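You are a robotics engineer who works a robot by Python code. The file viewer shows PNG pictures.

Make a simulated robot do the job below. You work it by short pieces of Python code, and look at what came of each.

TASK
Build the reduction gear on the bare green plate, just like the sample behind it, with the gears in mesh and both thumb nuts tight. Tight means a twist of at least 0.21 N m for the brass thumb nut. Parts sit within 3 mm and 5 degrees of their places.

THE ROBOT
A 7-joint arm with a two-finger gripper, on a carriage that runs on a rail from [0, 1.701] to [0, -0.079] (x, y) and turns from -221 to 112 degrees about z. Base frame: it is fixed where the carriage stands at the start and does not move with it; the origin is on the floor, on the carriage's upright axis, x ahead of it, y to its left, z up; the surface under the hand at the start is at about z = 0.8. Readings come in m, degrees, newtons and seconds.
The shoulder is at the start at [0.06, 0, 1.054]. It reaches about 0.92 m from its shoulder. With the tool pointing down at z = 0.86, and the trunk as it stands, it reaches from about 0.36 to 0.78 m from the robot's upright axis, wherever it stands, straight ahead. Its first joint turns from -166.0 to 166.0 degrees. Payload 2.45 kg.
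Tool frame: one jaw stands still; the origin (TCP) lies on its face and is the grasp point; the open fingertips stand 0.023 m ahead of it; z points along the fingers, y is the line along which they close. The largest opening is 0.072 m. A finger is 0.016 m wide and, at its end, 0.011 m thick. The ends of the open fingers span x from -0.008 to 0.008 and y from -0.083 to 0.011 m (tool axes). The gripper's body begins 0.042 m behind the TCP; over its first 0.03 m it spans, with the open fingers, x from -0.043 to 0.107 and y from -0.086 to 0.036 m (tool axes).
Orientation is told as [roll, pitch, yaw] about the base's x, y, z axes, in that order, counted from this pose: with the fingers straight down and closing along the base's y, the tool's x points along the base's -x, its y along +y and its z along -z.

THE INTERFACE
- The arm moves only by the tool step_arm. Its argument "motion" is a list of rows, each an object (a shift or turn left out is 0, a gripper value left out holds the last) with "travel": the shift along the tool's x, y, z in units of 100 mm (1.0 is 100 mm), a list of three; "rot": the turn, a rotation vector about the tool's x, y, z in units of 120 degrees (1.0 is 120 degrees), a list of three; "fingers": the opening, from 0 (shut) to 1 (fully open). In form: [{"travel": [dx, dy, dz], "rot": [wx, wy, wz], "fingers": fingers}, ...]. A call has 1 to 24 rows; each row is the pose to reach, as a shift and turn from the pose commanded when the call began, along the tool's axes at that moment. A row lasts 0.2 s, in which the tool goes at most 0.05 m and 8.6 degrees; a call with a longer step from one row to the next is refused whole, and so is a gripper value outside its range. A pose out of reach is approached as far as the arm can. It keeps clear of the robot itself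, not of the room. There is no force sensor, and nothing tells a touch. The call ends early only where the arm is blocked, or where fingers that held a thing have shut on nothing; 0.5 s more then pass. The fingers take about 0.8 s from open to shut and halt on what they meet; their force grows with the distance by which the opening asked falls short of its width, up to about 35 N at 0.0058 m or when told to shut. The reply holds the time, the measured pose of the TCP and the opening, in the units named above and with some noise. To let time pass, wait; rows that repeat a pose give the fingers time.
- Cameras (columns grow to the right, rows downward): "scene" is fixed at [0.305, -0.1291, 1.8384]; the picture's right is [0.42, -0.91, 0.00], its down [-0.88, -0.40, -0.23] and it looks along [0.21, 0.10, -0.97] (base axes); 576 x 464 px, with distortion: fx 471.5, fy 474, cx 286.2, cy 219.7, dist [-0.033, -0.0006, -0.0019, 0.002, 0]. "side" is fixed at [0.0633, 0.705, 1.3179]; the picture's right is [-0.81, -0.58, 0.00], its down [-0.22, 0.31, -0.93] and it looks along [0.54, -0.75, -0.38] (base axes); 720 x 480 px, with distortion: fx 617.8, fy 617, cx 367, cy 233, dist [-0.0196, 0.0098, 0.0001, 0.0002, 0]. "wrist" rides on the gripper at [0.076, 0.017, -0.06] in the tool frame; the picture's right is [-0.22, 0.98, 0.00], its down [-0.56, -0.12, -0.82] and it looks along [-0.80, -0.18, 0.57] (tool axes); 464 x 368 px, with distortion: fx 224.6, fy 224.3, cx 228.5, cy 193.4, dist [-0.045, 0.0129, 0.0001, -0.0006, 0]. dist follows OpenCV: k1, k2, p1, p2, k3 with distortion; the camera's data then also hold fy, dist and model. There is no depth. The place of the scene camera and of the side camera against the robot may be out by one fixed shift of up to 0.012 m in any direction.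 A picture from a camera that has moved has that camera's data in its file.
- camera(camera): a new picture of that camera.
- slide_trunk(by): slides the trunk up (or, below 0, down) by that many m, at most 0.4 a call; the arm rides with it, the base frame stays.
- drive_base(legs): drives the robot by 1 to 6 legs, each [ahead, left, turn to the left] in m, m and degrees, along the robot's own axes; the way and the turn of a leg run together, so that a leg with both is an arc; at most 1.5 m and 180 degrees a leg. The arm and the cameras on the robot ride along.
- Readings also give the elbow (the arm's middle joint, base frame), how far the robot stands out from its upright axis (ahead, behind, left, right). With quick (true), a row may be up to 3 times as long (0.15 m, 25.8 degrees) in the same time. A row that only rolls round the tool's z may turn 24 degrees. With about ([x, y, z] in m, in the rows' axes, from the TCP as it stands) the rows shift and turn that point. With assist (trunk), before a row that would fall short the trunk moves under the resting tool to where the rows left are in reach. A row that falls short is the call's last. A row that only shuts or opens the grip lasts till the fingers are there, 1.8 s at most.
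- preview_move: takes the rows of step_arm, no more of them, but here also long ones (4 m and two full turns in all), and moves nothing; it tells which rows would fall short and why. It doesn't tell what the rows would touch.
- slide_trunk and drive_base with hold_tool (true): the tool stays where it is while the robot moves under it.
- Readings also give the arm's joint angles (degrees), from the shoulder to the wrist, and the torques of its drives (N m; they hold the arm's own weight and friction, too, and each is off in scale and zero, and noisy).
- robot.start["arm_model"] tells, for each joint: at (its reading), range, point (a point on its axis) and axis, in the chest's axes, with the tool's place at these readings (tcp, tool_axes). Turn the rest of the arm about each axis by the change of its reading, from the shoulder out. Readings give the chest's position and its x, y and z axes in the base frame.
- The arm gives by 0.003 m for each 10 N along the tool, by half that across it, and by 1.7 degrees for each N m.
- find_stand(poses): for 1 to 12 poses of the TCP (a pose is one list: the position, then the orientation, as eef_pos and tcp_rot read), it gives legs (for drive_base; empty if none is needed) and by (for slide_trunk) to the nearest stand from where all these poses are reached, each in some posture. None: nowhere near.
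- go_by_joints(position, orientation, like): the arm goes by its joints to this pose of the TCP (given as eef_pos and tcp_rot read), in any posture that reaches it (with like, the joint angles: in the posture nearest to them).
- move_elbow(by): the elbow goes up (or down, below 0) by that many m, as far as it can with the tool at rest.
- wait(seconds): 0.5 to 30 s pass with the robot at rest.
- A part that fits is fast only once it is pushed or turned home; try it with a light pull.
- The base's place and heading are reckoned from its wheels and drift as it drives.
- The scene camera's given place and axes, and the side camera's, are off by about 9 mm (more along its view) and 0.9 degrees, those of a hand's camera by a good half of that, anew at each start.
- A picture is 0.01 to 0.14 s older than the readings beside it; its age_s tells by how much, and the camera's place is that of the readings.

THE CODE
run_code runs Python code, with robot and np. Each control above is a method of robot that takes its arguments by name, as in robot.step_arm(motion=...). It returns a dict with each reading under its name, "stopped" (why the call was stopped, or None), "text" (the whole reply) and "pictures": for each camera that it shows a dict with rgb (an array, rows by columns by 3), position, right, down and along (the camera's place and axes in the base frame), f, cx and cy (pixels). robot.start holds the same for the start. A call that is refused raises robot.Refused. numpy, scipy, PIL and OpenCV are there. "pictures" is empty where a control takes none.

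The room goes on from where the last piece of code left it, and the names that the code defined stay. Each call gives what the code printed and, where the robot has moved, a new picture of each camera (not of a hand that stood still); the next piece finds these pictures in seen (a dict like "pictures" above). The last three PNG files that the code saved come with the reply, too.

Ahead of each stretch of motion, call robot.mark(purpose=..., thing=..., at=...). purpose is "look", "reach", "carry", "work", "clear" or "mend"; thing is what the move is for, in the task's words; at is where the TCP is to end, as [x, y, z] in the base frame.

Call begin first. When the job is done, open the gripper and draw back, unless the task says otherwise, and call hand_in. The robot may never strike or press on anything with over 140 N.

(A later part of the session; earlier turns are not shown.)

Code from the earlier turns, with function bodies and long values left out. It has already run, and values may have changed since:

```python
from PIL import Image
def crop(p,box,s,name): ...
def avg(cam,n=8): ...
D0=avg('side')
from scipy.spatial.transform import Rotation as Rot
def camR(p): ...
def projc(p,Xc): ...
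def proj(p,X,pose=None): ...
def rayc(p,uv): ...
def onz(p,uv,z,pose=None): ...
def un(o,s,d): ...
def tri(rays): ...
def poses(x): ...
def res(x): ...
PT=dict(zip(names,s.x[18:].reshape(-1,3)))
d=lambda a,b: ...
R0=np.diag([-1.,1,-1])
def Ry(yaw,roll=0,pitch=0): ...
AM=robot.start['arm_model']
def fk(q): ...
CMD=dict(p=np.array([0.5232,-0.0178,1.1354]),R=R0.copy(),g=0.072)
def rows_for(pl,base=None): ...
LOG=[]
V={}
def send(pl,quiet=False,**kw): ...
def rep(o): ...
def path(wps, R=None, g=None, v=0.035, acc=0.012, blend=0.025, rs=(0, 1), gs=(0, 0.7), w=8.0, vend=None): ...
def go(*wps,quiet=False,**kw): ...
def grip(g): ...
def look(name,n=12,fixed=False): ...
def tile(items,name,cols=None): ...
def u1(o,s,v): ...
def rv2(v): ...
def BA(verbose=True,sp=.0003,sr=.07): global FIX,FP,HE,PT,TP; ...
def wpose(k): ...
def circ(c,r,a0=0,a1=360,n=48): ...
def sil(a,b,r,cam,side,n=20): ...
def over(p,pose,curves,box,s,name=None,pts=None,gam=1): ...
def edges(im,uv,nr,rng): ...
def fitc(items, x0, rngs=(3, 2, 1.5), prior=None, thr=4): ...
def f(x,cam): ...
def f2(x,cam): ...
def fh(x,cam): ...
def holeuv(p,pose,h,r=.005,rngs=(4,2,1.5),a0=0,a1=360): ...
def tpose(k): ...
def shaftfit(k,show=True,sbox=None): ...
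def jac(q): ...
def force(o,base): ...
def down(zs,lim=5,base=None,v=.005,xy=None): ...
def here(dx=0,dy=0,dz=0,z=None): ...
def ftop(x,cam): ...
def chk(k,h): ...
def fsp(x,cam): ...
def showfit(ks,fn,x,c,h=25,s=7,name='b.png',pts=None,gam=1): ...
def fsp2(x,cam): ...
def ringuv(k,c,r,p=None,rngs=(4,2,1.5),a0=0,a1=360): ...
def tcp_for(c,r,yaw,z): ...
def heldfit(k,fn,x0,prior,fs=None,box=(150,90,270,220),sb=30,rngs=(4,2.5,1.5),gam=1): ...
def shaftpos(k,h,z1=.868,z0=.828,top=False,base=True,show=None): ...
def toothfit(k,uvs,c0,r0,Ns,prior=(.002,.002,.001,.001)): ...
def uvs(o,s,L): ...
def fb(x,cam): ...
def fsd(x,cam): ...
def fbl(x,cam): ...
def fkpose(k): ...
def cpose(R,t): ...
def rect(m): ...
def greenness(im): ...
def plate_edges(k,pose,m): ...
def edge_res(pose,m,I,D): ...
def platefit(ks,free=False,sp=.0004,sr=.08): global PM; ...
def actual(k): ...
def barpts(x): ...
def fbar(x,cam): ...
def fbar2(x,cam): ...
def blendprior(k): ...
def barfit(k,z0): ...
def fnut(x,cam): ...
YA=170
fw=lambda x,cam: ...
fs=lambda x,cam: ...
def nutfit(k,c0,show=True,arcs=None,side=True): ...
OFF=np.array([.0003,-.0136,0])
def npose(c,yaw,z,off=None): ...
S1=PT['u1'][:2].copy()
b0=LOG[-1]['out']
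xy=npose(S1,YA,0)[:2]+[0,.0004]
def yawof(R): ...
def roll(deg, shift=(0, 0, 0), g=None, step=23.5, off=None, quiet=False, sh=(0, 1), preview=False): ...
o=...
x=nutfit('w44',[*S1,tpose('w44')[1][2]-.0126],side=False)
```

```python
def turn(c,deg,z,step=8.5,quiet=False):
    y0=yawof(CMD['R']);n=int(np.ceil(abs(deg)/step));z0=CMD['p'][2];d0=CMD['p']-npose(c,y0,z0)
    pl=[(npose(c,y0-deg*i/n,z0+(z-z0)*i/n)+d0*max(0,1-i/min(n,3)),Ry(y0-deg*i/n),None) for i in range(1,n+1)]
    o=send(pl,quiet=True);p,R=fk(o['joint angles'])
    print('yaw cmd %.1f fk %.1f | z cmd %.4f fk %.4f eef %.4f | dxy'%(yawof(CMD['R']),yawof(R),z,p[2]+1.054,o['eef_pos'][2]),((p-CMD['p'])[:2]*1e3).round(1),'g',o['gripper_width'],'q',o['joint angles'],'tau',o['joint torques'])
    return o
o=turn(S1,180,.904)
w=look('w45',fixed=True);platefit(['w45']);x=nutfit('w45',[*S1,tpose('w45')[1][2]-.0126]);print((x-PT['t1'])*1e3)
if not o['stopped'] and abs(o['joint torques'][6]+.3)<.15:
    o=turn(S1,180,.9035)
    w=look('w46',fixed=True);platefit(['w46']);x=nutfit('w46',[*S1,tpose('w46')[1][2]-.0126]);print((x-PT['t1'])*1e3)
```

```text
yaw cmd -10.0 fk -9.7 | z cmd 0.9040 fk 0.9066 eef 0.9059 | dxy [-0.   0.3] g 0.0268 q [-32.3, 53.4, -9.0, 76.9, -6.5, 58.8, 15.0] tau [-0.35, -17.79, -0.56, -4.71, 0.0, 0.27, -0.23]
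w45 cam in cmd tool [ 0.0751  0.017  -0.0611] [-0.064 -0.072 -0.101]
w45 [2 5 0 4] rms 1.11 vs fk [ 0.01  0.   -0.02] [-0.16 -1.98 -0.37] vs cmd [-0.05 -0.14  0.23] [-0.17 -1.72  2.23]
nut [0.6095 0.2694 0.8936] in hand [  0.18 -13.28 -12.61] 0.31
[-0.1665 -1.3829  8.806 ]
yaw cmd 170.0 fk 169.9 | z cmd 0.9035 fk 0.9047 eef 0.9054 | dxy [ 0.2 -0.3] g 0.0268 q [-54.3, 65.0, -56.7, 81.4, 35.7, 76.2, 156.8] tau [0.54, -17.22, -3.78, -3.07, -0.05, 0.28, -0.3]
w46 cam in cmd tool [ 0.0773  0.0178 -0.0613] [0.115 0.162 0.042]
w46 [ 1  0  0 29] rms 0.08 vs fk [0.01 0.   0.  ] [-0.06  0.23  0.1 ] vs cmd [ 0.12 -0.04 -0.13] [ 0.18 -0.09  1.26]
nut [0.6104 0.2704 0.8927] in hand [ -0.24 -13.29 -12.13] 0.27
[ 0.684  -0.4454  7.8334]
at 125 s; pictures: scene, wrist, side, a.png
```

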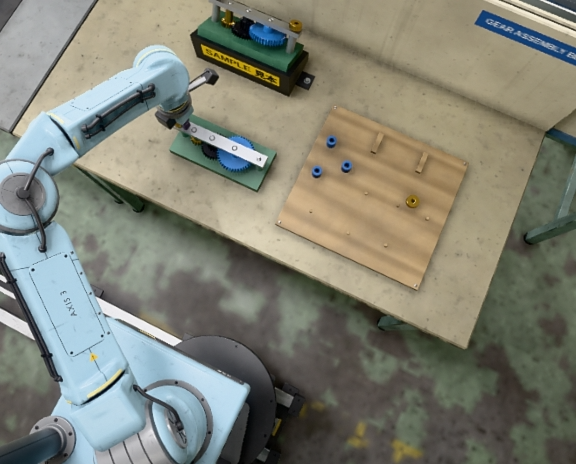

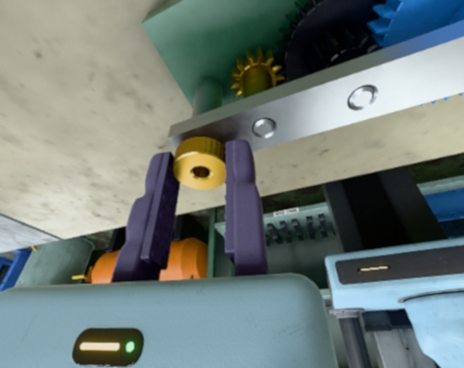

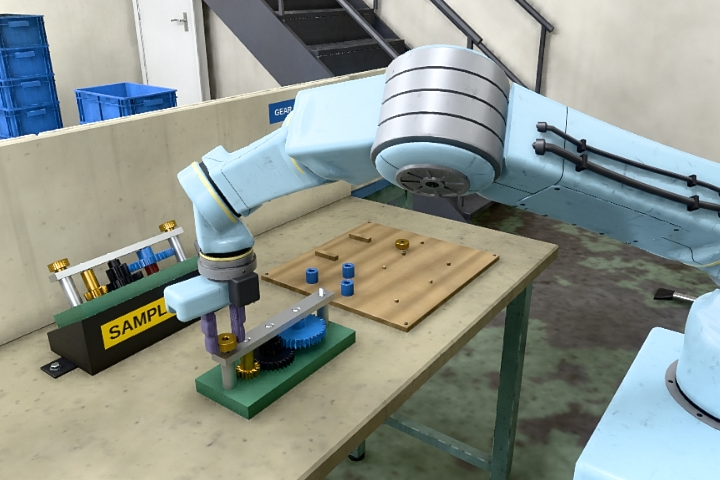

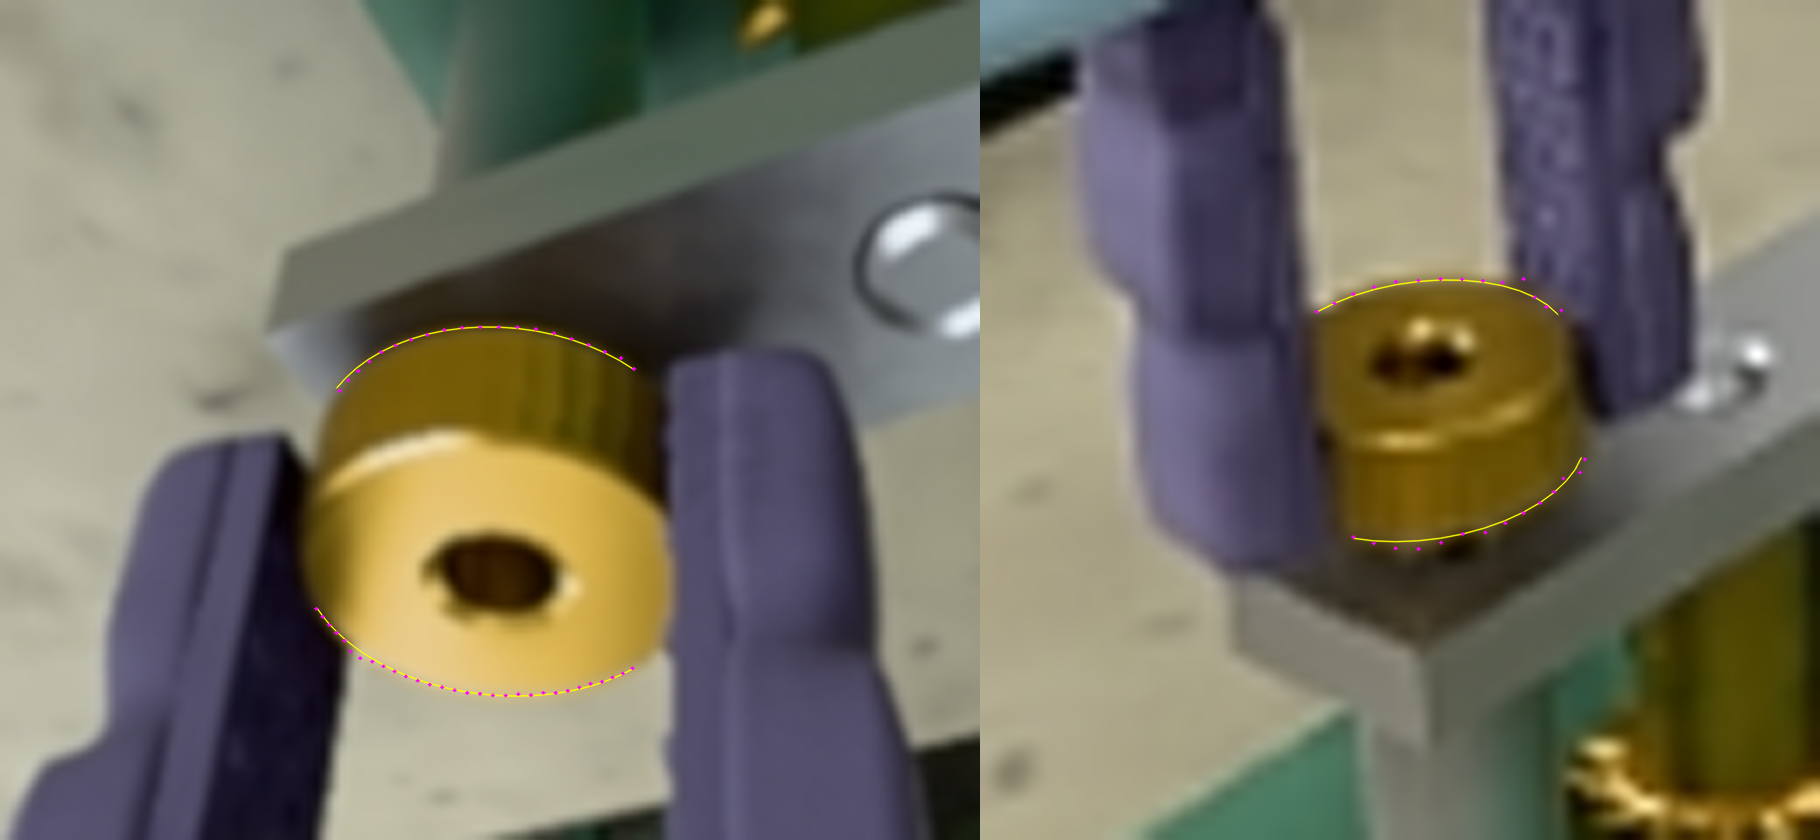

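```python
def rewind(c,deg,z,zrel=None,zup=.9205):
    y0=yawof(CMD['R']);y1=y0+deg;n=int(np.ceil(deg/23.5));out=OFF+[0,-.0018,0]
    pl=[] if zrel is None else [(here(z=zrel),CMD['R'],None)]
    p0=pl[-1][0] if pl else CMD['p'];up=npose(c,y0,zup,out)
    pl+=[(p0,CMD['R'],.035),(npose(c,y0,p0[2]+.005,out),Ry(y0),None),(up,Ry(y0),None)]
    pl+=[(up,Ry(y0+deg*i/n),None) for i in range(1,n+1)]
    if abs(deg-360)>2: pl+=[(npose(c,y1,zup-.002,out),Ry(y1),None)]
    pl+=[(npose(c,y1,z+.005,out),Ry(y1),None),(npose(c,y1,z,OFF+[0,-.0003,0]),Ry(y1),None)]
    assert len(pl)<=24
    pv=robot.preview_move(motion=rows_for(pl))['text'];assert 'every row' in pv,pv
    return send(pl)
for k in('w44','w46'): print(ringuv(k,[*PT['h1'][:2],.874],.0062)[0],ringuv(k,[*PT['h2'][:2],.874],.0062)[0])
OFF=np.array([0,-.0135,0]);S1=np.array([.6099,.2705])
robot.mark(purpose='work',thing='first thumb nut',at=npose(S1,170,.905).tolist())
o=rewind(S1,360,.905)
w=look('w47',fixed=True);platefit(['w47']);x=nutfit('w47',[*S1,.893]);print((x-PT['t1'])*1e3)
```

```text
[260.9218 126.3724] [358.0173  96.3644]
[264.4039 128.3831] [361.9071  97.6539]
Traceback (most recent call last):
  File "code59", line 16, in <module>
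    o=rewind(S1,360,.905)
  File "code59", line 11, in rewind
    pv=robot.preview_move(motion=rows_for(pl))['text'];assert 'every row' in pv,pv
                                                              ^^^^^^^^^^^^^^^^^
AssertionError: would fall short: row 11, 12, 13, 14, 15, 16 (row 11: joint 6, 7 at its end (1 is at the shoulder); short by 0.001 m and 106.0 degrees; another posture of the arm reaches the last pose; with assist the robot looks for a place from which the rows are in reach)
at 125 s; pictures: scene, wrist, side
```

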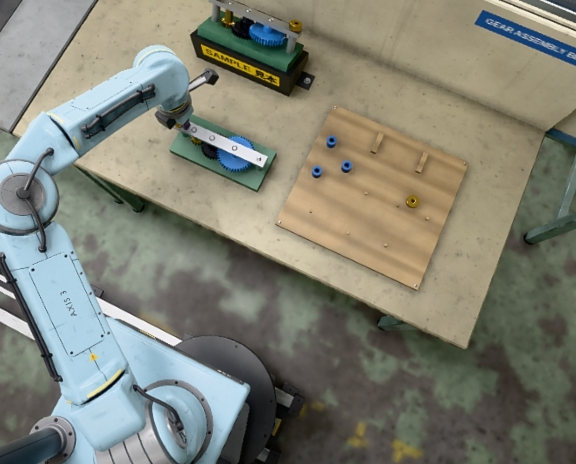

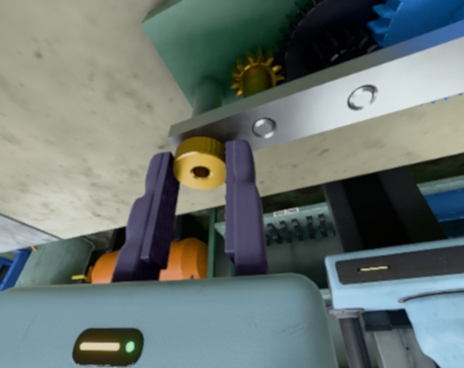

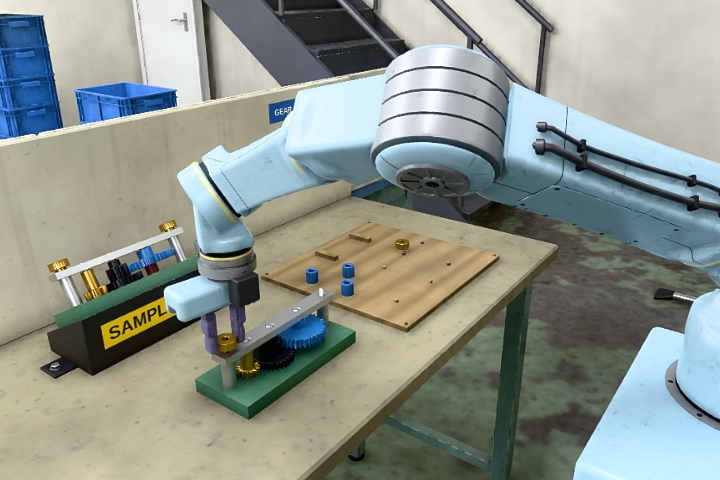

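```python
def rows_for(pl,base=None):
    b=base or CMD;rows=[];prev=np.zeros(3)
    for p,R,g in pl:
        v=np.degrees(Rot.from_matrix(b['R'].T@R).as_rotvec());a=np.linalg.norm(v)
        ax=v/a if a>1e-4 else prev/max(np.linalg.norm(prev),1e-9)
        v=min([v+ax*360*k for k in(0,-1,1)],key=lambda q:np.linalg.norm(q-prev));prev=v
        row=dict(travel=(b['R'].T@(np.array(p)-b['p'])/.1).round(7).tolist(),rot=(v/120).round(7).tolist())
        if g is not None: row['fingers']=float(np.clip(g/.072,0,1))
        rows.append(row)
    return rows
o=rewind(S1,360,.905)
w=look('w47',fixed=True);platefit(['w47']);x=nutfit('w47',[*S1,.893]);print((x-PT['t1'])*1e3)
```

```text
t 129.5 cmd [0.6075 0.2569 0.905 ] eef [0.6081, 0.2569, 0.9041] [0.2, 0.2, 170.0] g 0.035 
  q [-7.4, 55.4, 31.5, 81.4, -49.6, 61.4, -138.4] tau [-0.2, -19.73, 3.79, -5.8, 0.26, -0.22, -0.27] 
  fk [0.6079 0.2568 0.9041] [  0.08   0.16 170.04] trunk [-0.537, 0.053]
w47 cam in cmd tool [ 0.0771  0.0177 -0.0591] [-0.154  0.19  -0.09 ]
w47 [ 1  0  0 29] rms 0.09 vs fk [-0.02  0.01 -0.  ] [-0.12 -0.27 -0.08] vs cmd [-0.12 -0.13  0.04] [ 0.31 -0.36 -0.96]
nut [0.6102 0.2703 0.8927] in hand [  0.06 -13.97 -11.32] 0.28
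[ 0.5034 -0.5231  7.8692]
at 130 s; pictures: scene, wrist, side, a.png
```

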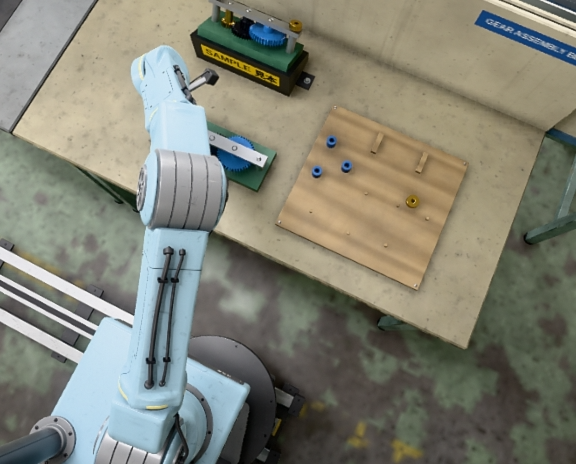

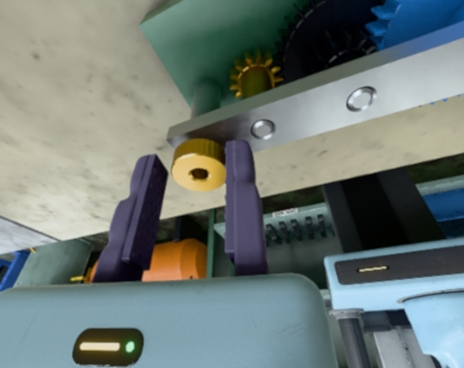

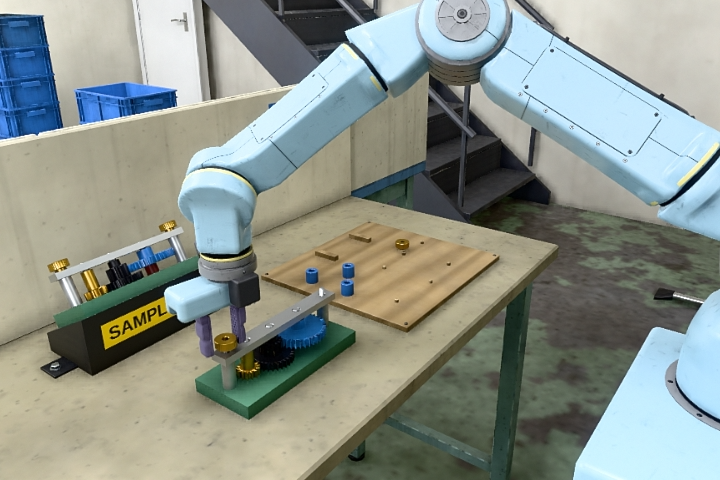

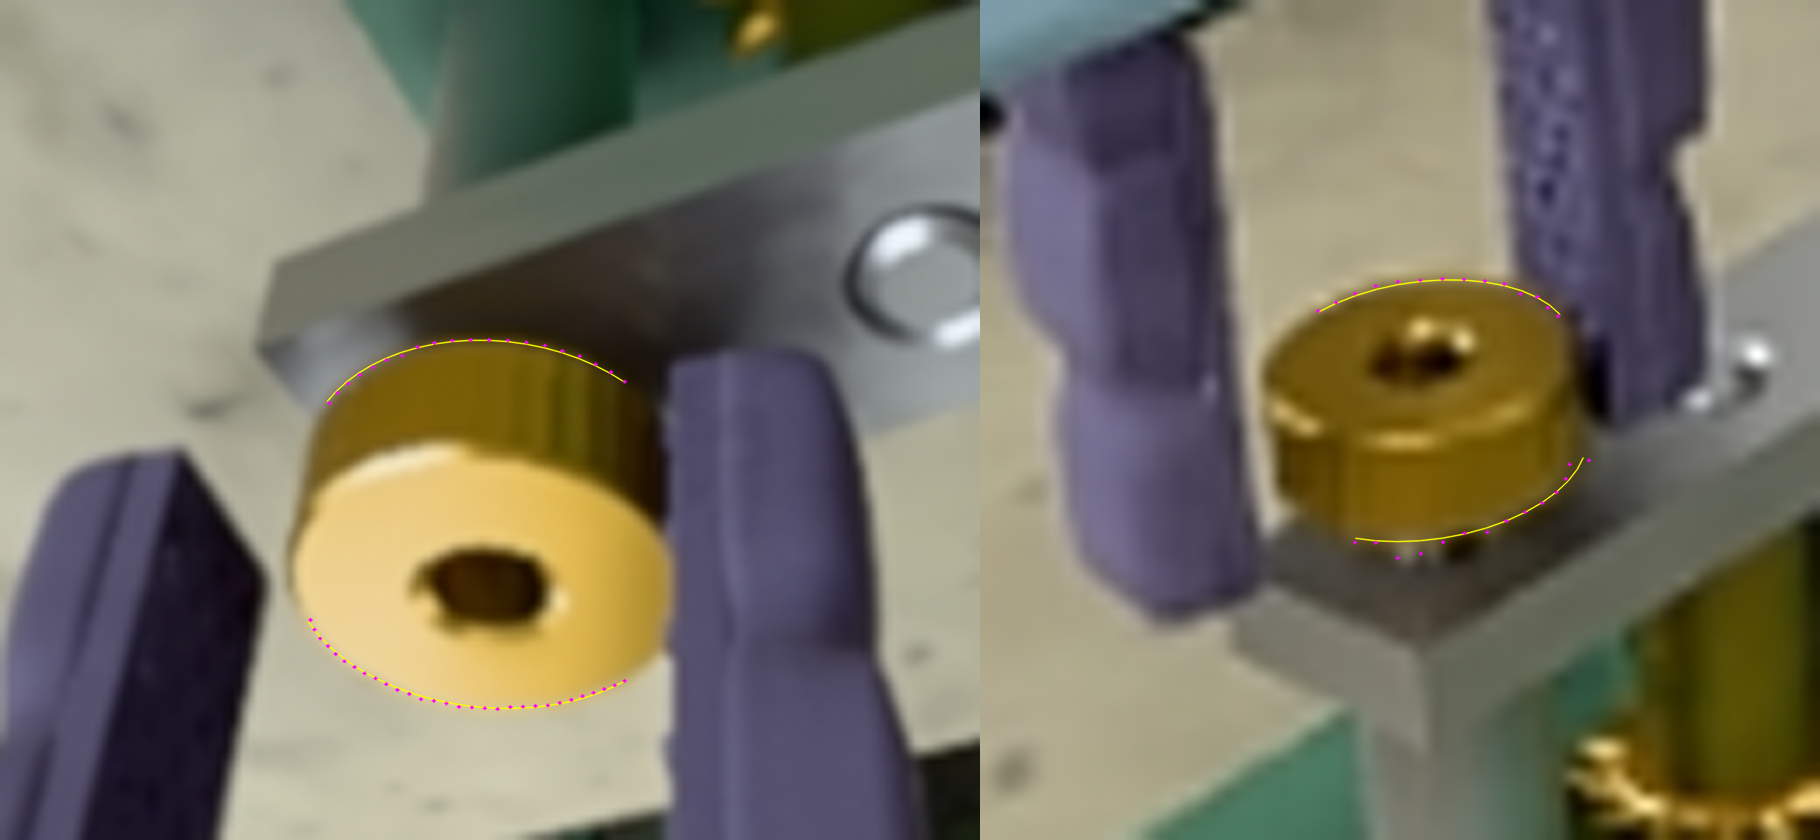

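```python
def tw(o): return o['joint torques'][6]+.30
def status(name,c,zn,show=True):
    w=look(name,fixed=True)
    try: platefit([name])
    except Exception as e: TP[name]=fkpose(name);FIX[name]=cpose(*TP[name])
    return nutfit(name,[*c,zn],show=show)
o=grip(.025);z=CMD['p'][2]
for i in(1,2):
    o=turn(S1,180,z-.00075*i)
    if o['stopped'] or abs(tw(o))>.15: break
x=status('w48',S1,.8912)
for k in('w44','w46','w48'): print(ringuv(k,[*PT['h1'][:2],.874],.0062)[0])
```

```text
t 130.3 cmd [0.6075 0.2569 0.905 ] eef [0.6081, 0.2573, 0.9045] [0.1, 0.3, 170.0] g 0.0272 
  q [-7.5, 55.4, 31.5, 81.4, -49.6, 61.5, -138.3] tau [-0.52, -18.84, 3.77, -5.37, 0.09, 0.03, -0.36] 
  fk [0.6072 0.2576 0.9041] [  0.14   0.09 169.99] trunk [-0.537, 0.053]
yaw cmd -10.0 fk -10.1 | z cmd 0.9042 fk 0.9033 eef 0.9041 | dxy [-0.5  0.4] g 0.0272 q [-31.8, 53.7, -8.3, 76.8, -6.8, 58.7, 15.5] tau [1.24, -19.55, -1.01, -5.79, -0.34, 0.07, -0.32]
yaw cmd 170.0 fk 170.0 | z cmd 0.9035 fk 0.9040 eef 0.9044 | dxy [ 0.1 -0.1] g 0.0272 q [-54.2, 64.7, -56.1, 81.6, 35.5, 75.3, 157.2] tau [-0.06, -18.73, -4.74, -2.64, -0.07, 0.16, -0.28]
w48 cam in cmd tool [ 0.0767  0.0171 -0.059 ] [ 0.024  0.319 -0.179]
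w48 [ 1  0  0 30] rms 0.66 vs fk [-0.02  0.01 -0.01] [-0.05 -0.26 -0.09] vs cmd [ 0.01 -0.26 -0.01] [ 0.09 -0.4   0.43]
nut [0.61   0.2706 0.8919] in hand [  0.14 -13.95 -12.08] 0.28
[260.9218 126.3724]
[264.4039 128.3831]
[262.7903 130.7822]
at 140 s; pictures: scene, wrist, side, a.png
```

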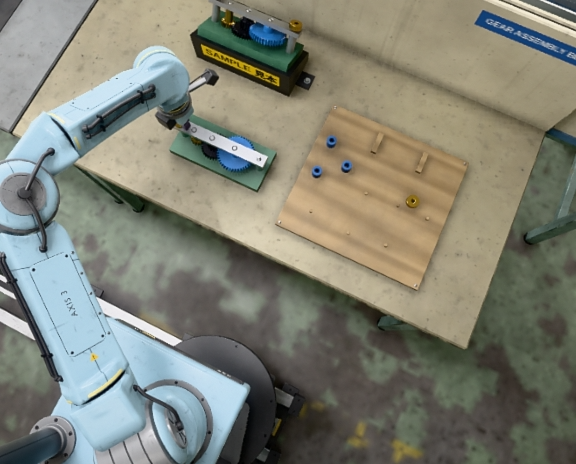

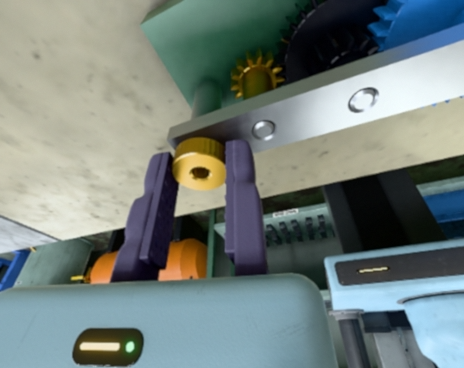

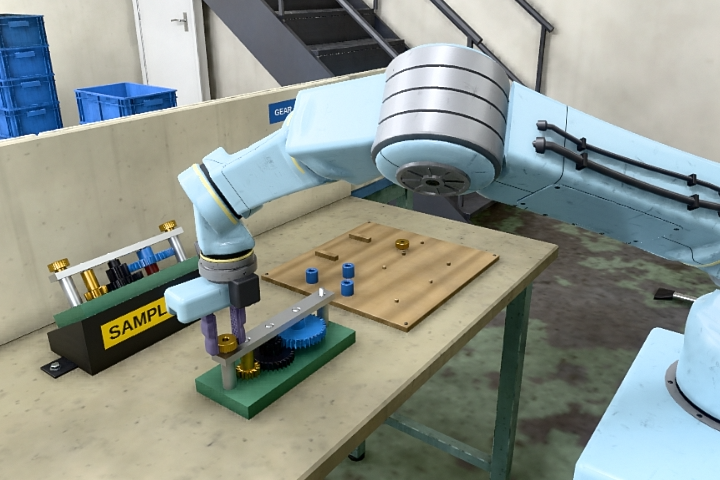

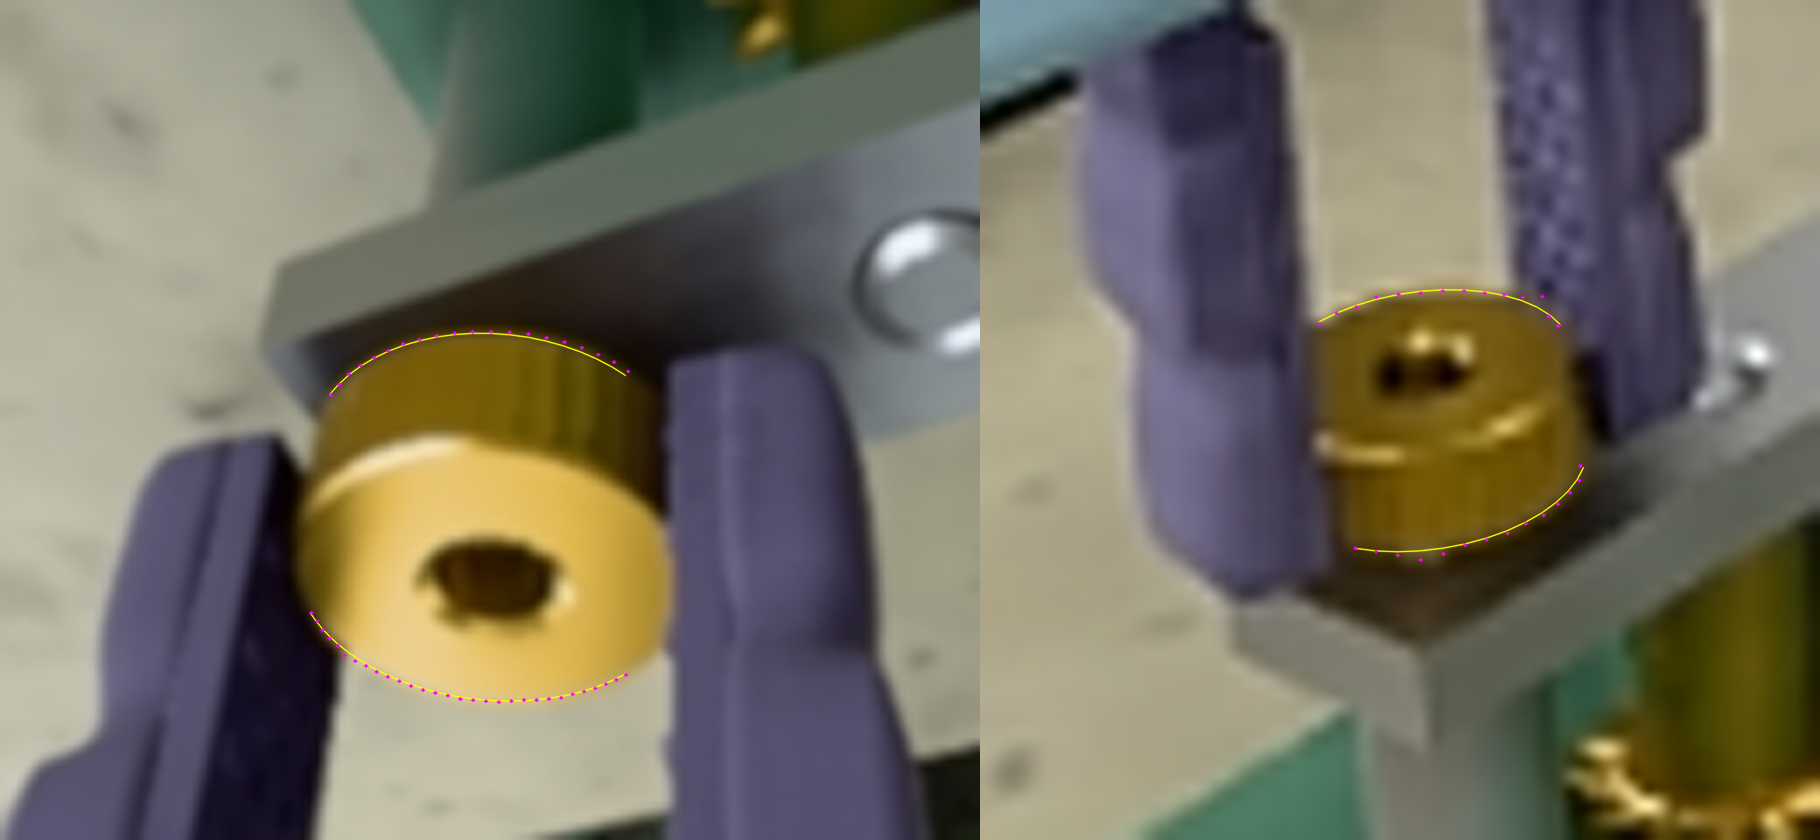

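```python
def nutz(k,c,z0):
    fs=lambda x,cam:[circ([*c,x[0]],.0135,-100,-20,20)]
    return fitc([(V[k]['side'],FIX['side'],fs)],[z0],rngs=(2.5,1.5,1))[0]
for k,z0 in(('w44',.894),('w45',.8935),('w46',.893),('w47',.893),('w48',.892)): print(k,round(nutz(k,S1,z0),5))
o=rewind(S1,360,.9042);o=grip(.025);z=CMD['p'][2]
for i in(1,2):
    o=turn(S1,180,z-.00065*i)
    if o['stopped'] or abs(tw(o))>.15: break
x=status('w49',S1,.8906);print(nutz('w49',S1,.8905))
```

```text
w44 0.89427
w45 0.89371
w46 0.89308
w47 0.89304
w48 0.89184
t 144.6 cmd [0.6075 0.2569 0.9042] eef [0.6065, 0.2568, 0.9049] [0.2, 0.3, 170.1] g 0.0351 
  q [-7.3, 55.5, 31.8, 81.4, -50.0, 61.7, -138.3] tau [-0.74, -19.36, 4.05, -5.87, 0.26, -0.29, -0.3] 
  fk [0.6073 0.257  0.9039] [  0.22   0.06 170.1 ] trunk [-0.537, 0.053]
t 145.3 cmd [0.6075 0.2569 0.9042] eef [0.6066, 0.2571, 0.9049] [0.2, 0.3, 170.1] g 0.0274 
  q [-7.3, 55.5, 31.8, 81.4, -50.0, 61.7, -138.3] tau [0.13, -19.29, 4.14, -5.43, 0.19, -0.11, -0.29] 
  fk [0.6073 0.257  0.9039] [  0.22   0.06 170.1 ] trunk [-0.537, 0.053]
yaw cmd -10.0 fk -9.8 | z cmd 0.9035 fk 0.9037 eef 0.9034 | dxy [-0.2  0.5] g 0.0274 q [-31.6, 53.6, -7.9, 76.9, -7.2, 58.4, 15.7] tau [0.63, -19.46, -0.4, -6.04, 0.0, 0.21, -0.3]
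yaw cmd 170.0 fk 169.9 | z cmd 0.9029 fk 0.9022 eef 0.9027 | dxy [0.  0.2] g 0.0274 q [-53.9, 64.8, -55.7, 81.3, 35.2, 75.6, 157.4] tau [0.63, -19.37, -5.34, -3.94, 0.32, -0.43, -0.31]
w49 cam in cmd tool [ 0.0759  0.017  -0.0587] [ 0.077 -0.112  0.122]
w49 [ 1  0  0 29] rms 0.08 vs fk [-0.01  0.    0.  ] [-0.08 -0.19 -0.06] vs cmd [ 0.09  0.18 -0.12] [-0.07 -0.04 -0.78]
nut [0.6104 0.2704 0.8902] in hand [ -0.61 -13.54 -11.97] 0.17
0.8903864381674841
at 155 s; pictures: scene, wrist, side, a.png
```

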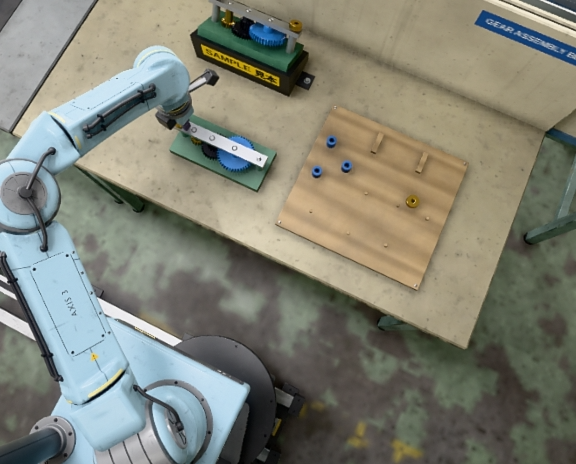

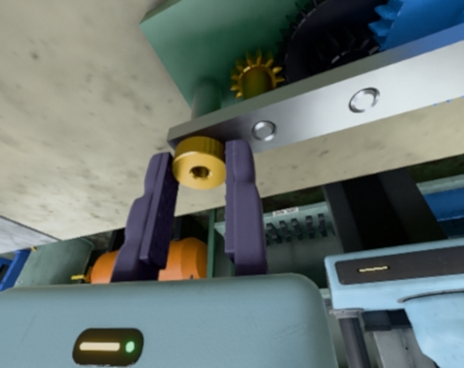

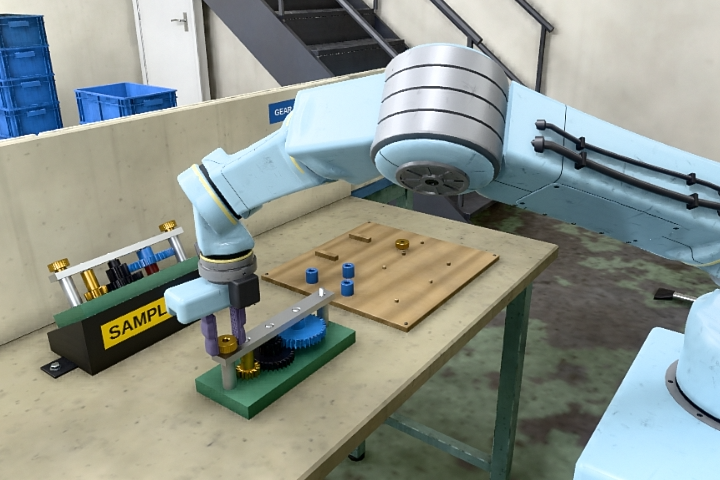

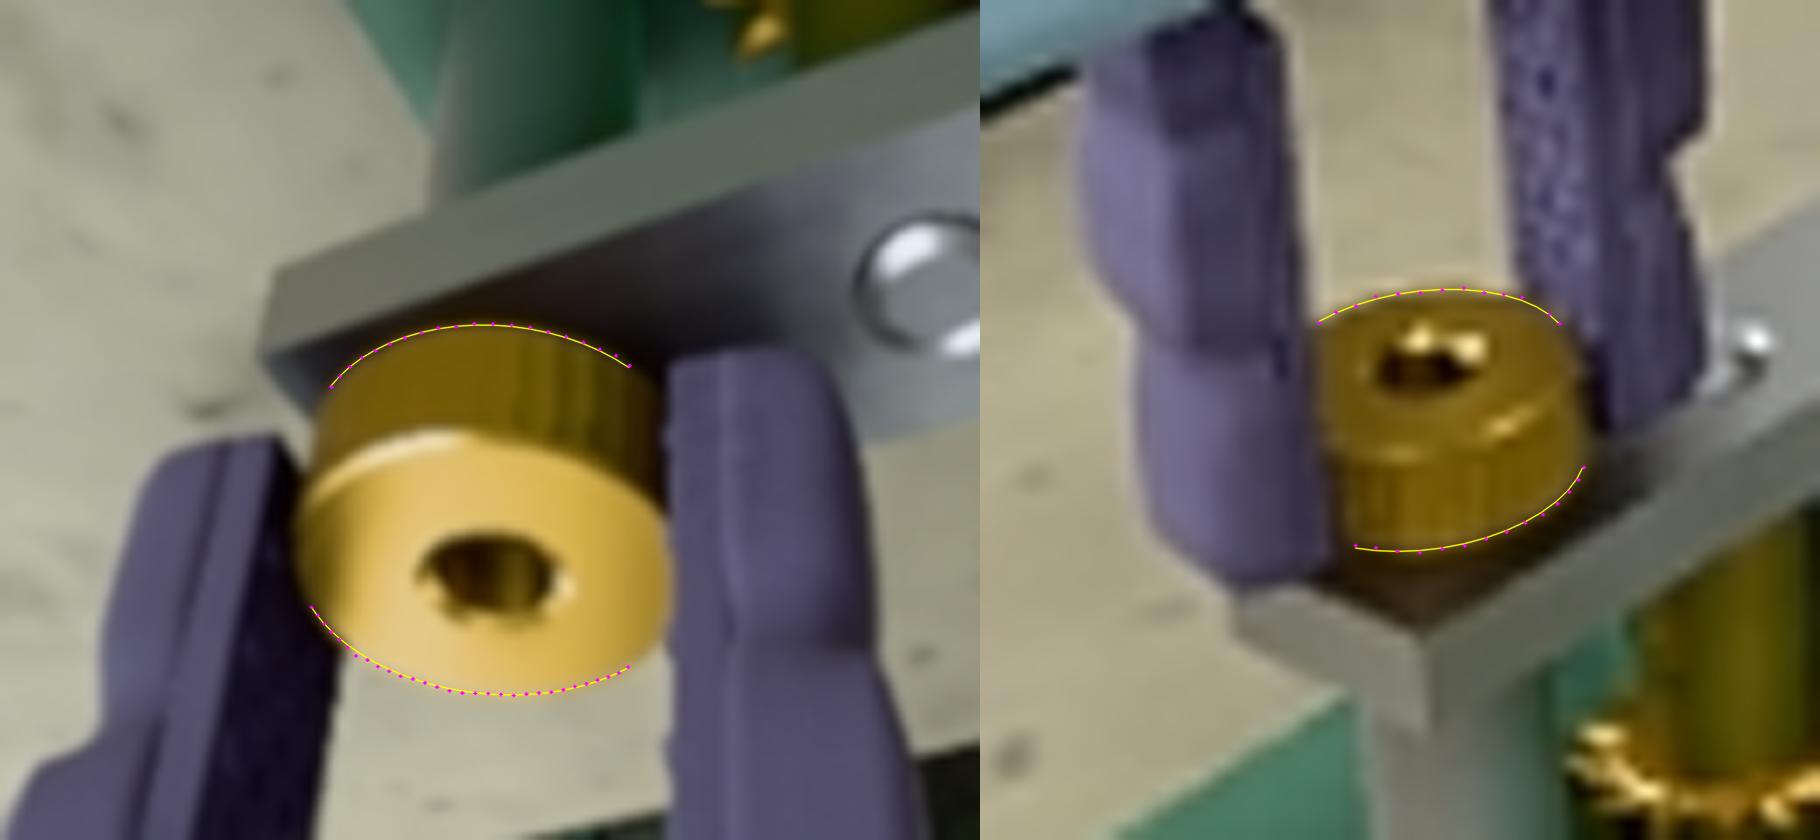

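```python
o=rewind(S1,395,.903);o=grip(.025);z=CMD['p'][2];tot=0
for d in(187,85,51,42,34):
    tot+=d;o=turn(S1,d,z-.00125*tot/360)
    if o['stopped'] or abs(tw(o))>.12: break
print(tot)
x=status('w50',S1,.8893);print(nutz('w50',S1,.8893))
```

```text
t 160.0 cmd [0.6157 0.258  0.903 ] eef [0.6152, 0.257, 0.9037] [0.1, 0.3, -154.9] g 0.0352 
  q [-3.1, 58.9, 40.3, 79.5, -59.8, 66.5, -170.4] tau [-0.52, -19.04, 4.62, -5.22, 0.22, -0.19, -0.34] 
  fk [0.6157 0.2567 0.9034] [   0.1     0.15 -155.07] trunk [-0.537, 0.053]
t 160.7 cmd [0.6157 0.258  0.903 ] eef [0.6156, 0.259, 0.9031] [0.0, 0.3, -154.8] g 0.0271 
  q [-3.2, 59.0, 40.4, 79.5, -59.8, 66.4, -170.4] tau [2.17, -18.94, 4.46, -5.33, -0.05, -0.07, -0.41] 
  fk [0.615  0.2586 0.9028] [  -0.04    0.17 -154.86] trunk [-0.537, 0.053]
yaw cmd 18.0 fk 17.8 | z cmd 0.9024 fk 0.9022 eef 0.9025 | dxy [ 0.1 -0.4] g 0.0268 q [-25.6, 52.7, 3.1, 78.8, -18.2, 56.5, -3.3] tau [1.18, -19.04, 0.01, -5.5, -0.2, 0.49, -0.32]
yaw cmd -67.0 fk -67.1 | z cmd 0.9021 fk 0.9017 eef 0.9020 | dxy [-0.2 -0. ] g 0.0268 q [-35.6, 55.4, -17.6, 75.4, 2.3, 60.7, 64.5] tau [-0.96, -19.9, -0.82, -5.28, 0.16, 0.17, -0.28]
yaw cmd -118.0 fk -118.2 | z cmd 0.9019 fk 0.9016 eef 0.9014 | dxy [-0.1 -0.6] g 0.0268 q [-41.8, 57.4, -31.1, 76.9, 15.0, 64.0, 104.5] tau [-0.23, -19.29, -2.2, -5.2, 0.26, 0.4, -0.32]
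yaw cmd -160.0 fk -160.0 | z cmd 0.9017 fk 0.9017 eef 0.9023 | dxy [ 0.3 -0.1] g 0.0268 q [-47.5, 59.7, -42.2, 79.6, 25.2, 67.4, 137.4] tau [-0.35, -19.43, -3.69, -5.16, 0.44, 0.03, -0.18]
yaw cmd 166.0 fk 166.1 | z cmd 0.9016 fk 0.9018 eef 0.9021 | dxy [0.  0.6] g 0.0268 q [-53.2, 63.5, -53.3, 81.8, 34.2, 73.2, 162.8] tau [0.31, -18.38, -4.47, -3.79, 0.22, -0.11, -0.1]
399
w50 cam in cmd tool [ 0.0758  0.0158 -0.0598] [ 0.206  0.108 -0.048]
w50 [ 2  0  0 29] rms 0.63 vs fk [-0.02  0.02 -0.01] [-0.36 -0.51 -0.12] vs cmd [ 0.31 -0.12  0.1 ] [-0.36  0.07  0.09]
nut [0.6103 0.2704 0.8891] in hand [ -0.79 -13.44 -12.66] 0.27
0.8891713118023667
at 172 s; pictures: scene, wrist, side, a.png
```

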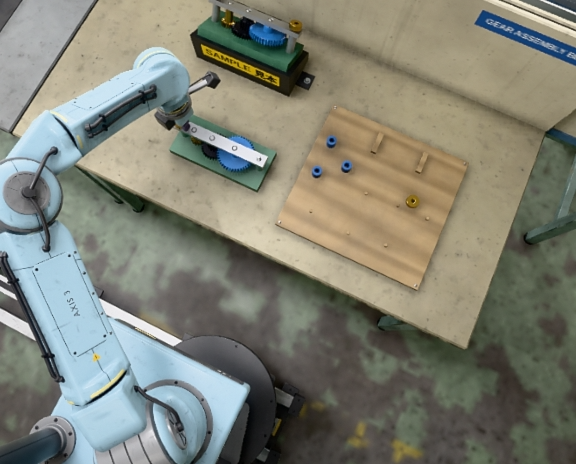

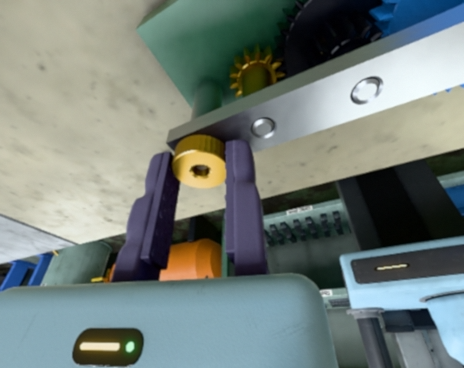

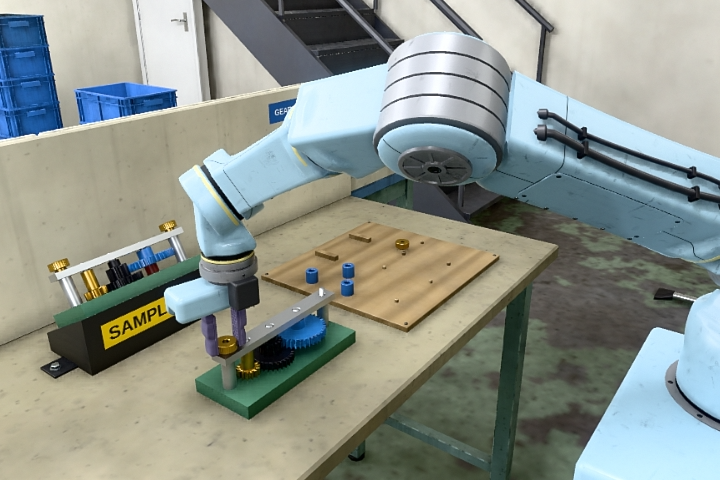

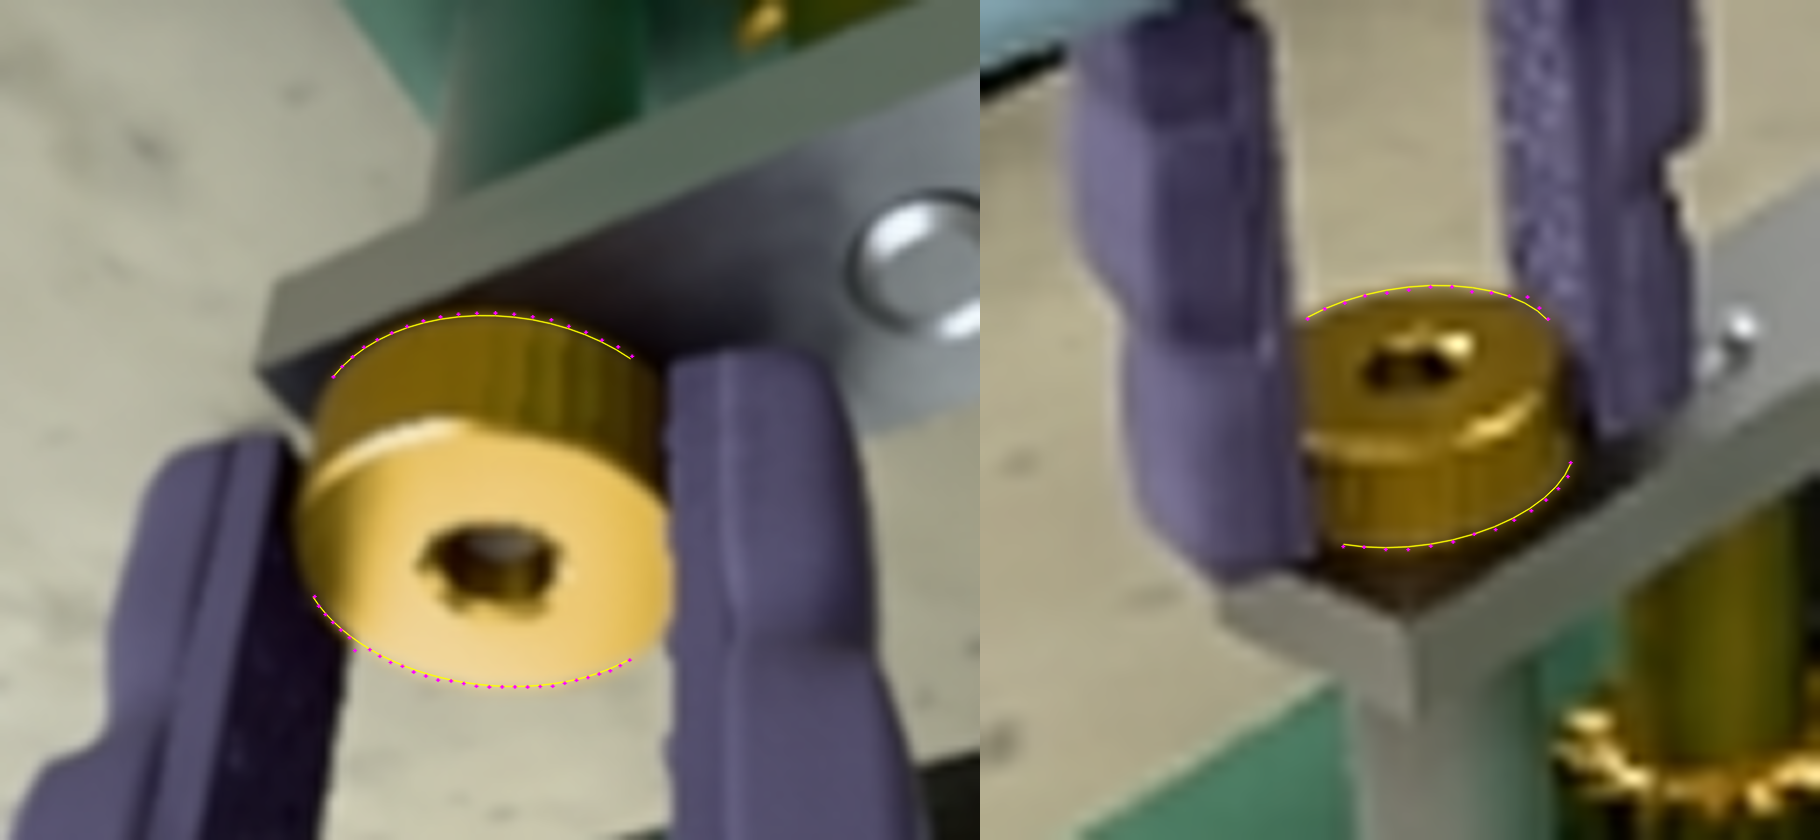

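```python
y0=yawof(CMD['R'])
for d in(17,34,51,68):
    n=int(np.ceil(d/8.5));print(d,robot.preview_move(motion=rows_for([(npose(S1,y0-d*i/n,CMD['p'][2]),Ry(y0-d*i/n),None) for i in range(1,n+1)]))['text'][:150])
print(LOG[-1]['out']['elbow'])
# gravity model from free-air readings, to separate side forces from the twist
def frames(q):
    Rs=[];ps=[];R=np.eye(3);t=np.zeros(3);ax=[];og=[]
    for i in range(7):
        a=np.array(AM['axis'][i],float);a/=np.linalg.norm(a);o=np.array(AM['point'][i])
        ax.append(R@a);og.append(R@o+t);M=rv2(a*np.radians(q[i]-AM['at'][i]));t=R@(o-M@o)+t;R=R@M;Rs.append(R)
    return Rs,ax,og
def greg(q):
    Rs,ax,og=frames(q);Y=np.zeros((7,21+7))
    for l in range(7):
        for j in range(l+1): Y[j,3*l:3*l+3]=np.cross([0,0,1.],ax[j])@Rs[l]
    Y[:,21:]=np.eye(7);return Y
free=[l['out'] for l in LOG if l['cmd']['g']>=.0215 and not (.0245<l['cmd']['g']<.0255)]+[V[k]['out'] for k in('w0','w4','w5','w9','w12','w19','w23','w42')]
Wt=1/np.array([.3,.35,.25,.22,.06,.06,.03]);A=np.vstack([greg(o['joint angles'])*Wt[:,None] for o in free]);b=np.concatenate([np.array(o['joint torques'])*Wt for o in free])
GP=np.linalg.solve(A.T@A+1e-3*np.eye(28),A.T@b);rs=((b-A@GP).reshape(-1,7)/Wt);print(len(free),rs.std(0),np.mean([o['joint torques'][6] for o in free]))
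def twist(o):
    q=o['joint angles'];d=np.array(o['joint torques'])-greg(q)@GP;J=jac(q);p,R=fk(q);r=R@[0,-.0135,.017]
    Jn=np.vstack([J[:3]+np.cross(J[3:].T,r).T,J[3:]]);A=Jn.T*Wt[:,None]
    return np.linalg.solve(A.T@A+np.diag(1/np.array([10,10,10,.15,.15,5])**2),A.T@(d*Wt))
for l in LOG[-12:]: print(l['out']['time'],l['cmd']['g'],l['out']['joint torques'][6],twist(l['out']).round(2))
```

```text
17 every row is in reach
34 every row is in reach
51 every row is in reach
68 every row is in reach
[0.3091, 0.2824, 1.2149]
40 [0.3941 0.3726 0.1941 0.2222 0.0638 0.0623 0.0265] -0.29975000000000007
139.8 0.025 -0.28 [-3.4  -2.72  0.23  0.11 -0.09 -0.06]
144.6 0.035 -0.3 [ 0.53  0.65 -0.25 -0.06  0.06  0.  ]
145.3 0.025 -0.29 [-0.36 -0.62 -0.02 -0.02  0.   -0.01]
150.1 0.025 -0.3 [ 0.36 -1.18  0.5   0.03  0.25 -0.02]
154.8 0.025 -0.31 [ 1.17 -1.72 -0.01  0.18 -0.09  0.02]
160.0 0.035 -0.34 [ 0.35  0.16 -0.91 -0.06  0.01  0.05]
160.7 0.025 -0.41 [ 0.77 -2.93 -0.25  0.17  0.06  0.11]
165.5 0.025 -0.32 [-0.76 -2.98  0.65 -0.03  0.27  0.03]
167.9 0.025 -0.28 [-1.12 -0.09  0.08 -0.07 -0.06 -0.01]
169.4 0.025 -0.32 [-1.12 -0.79  0.46  0.07  0.2  -0.01]
170.7 0.025 -0.18 [ 0.4  -0.15  0.4   0.04  0.05 -0.12]
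171.8 0.025 -0.1 [-0.01 -1.21 -1.07  0.02 -0.01 -0.2 ]
at 172 s; pictures: scene, wrist, side
```

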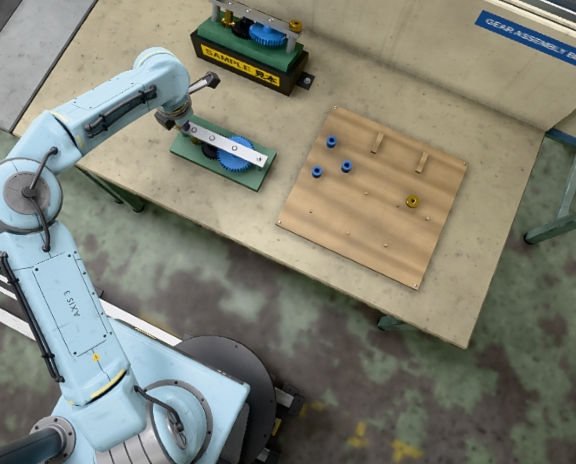

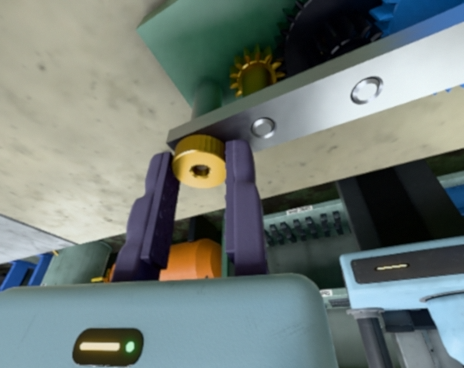

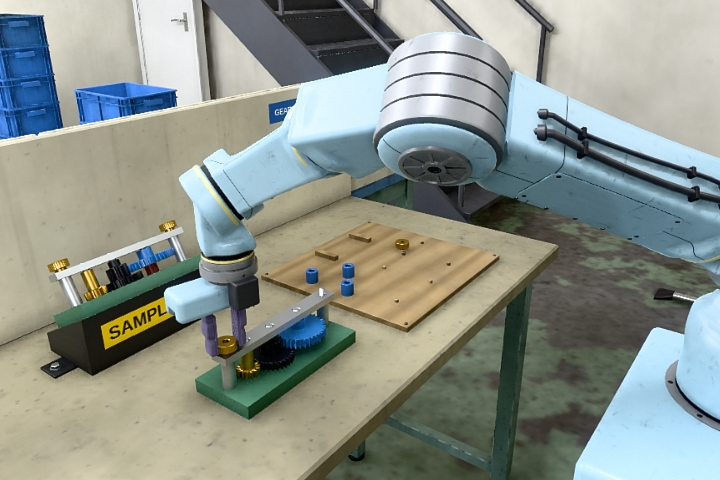

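```python
o=grip(0);print(twist(o).round(2));look('w51')
o=turn(S1,17,CMD['p'][2]);print(twist(o).round(2),o['elbow']);w=look('w52',fixed=True)
tile([(V[k],(165,125,235,195),7) for k in('w50','w51','w52')],'a.png')
```

```text
t 172.3 cmd [0.6066 0.2574 0.9016] eef [0.6069, 0.2577, 0.9021] [-0.3, 0.0, 166.0] g 0.0264 
  q [-53.2, 63.5, -53.3, 81.8, 34.2, 73.3, 162.9] tau [1.24, -17.73, -4.94, -3.13, -0.08, -0.38, -0.29] 
  fk [0.6064 0.2581 0.9018] [ -0.38  -0.03 165.96] trunk [-0.537, 0.053]
[ 0.22 -3.15 -1.98  0.13 -0.03 -0.01]
w51 cam in cmd tool [ 0.0759  0.0157 -0.0598] [ 0.213  0.108 -0.015]
yaw cmd 149.0 fk 150.0 | z cmd 0.9016 fk 0.9017 eef 0.9021 | dxy [0.1 0.3] g 0.0264 q [-58.4, 70.7, -66.9, 82.5, 42.4, 84.1, 169.5] tau [1.42, -17.95, -5.85, -1.99, 0.13, -0.02, 0.06]
[-0.61 -2.98 -1.05  0.21  0.01 -0.36] [0.2892, 0.3131, 1.1722]
w52 cam in cmd tool [ 0.0762  0.0136 -0.0587] [ 0.066  0.23  -1.131]
at 173 s; pictures: scene, wrist, side, a.png
```

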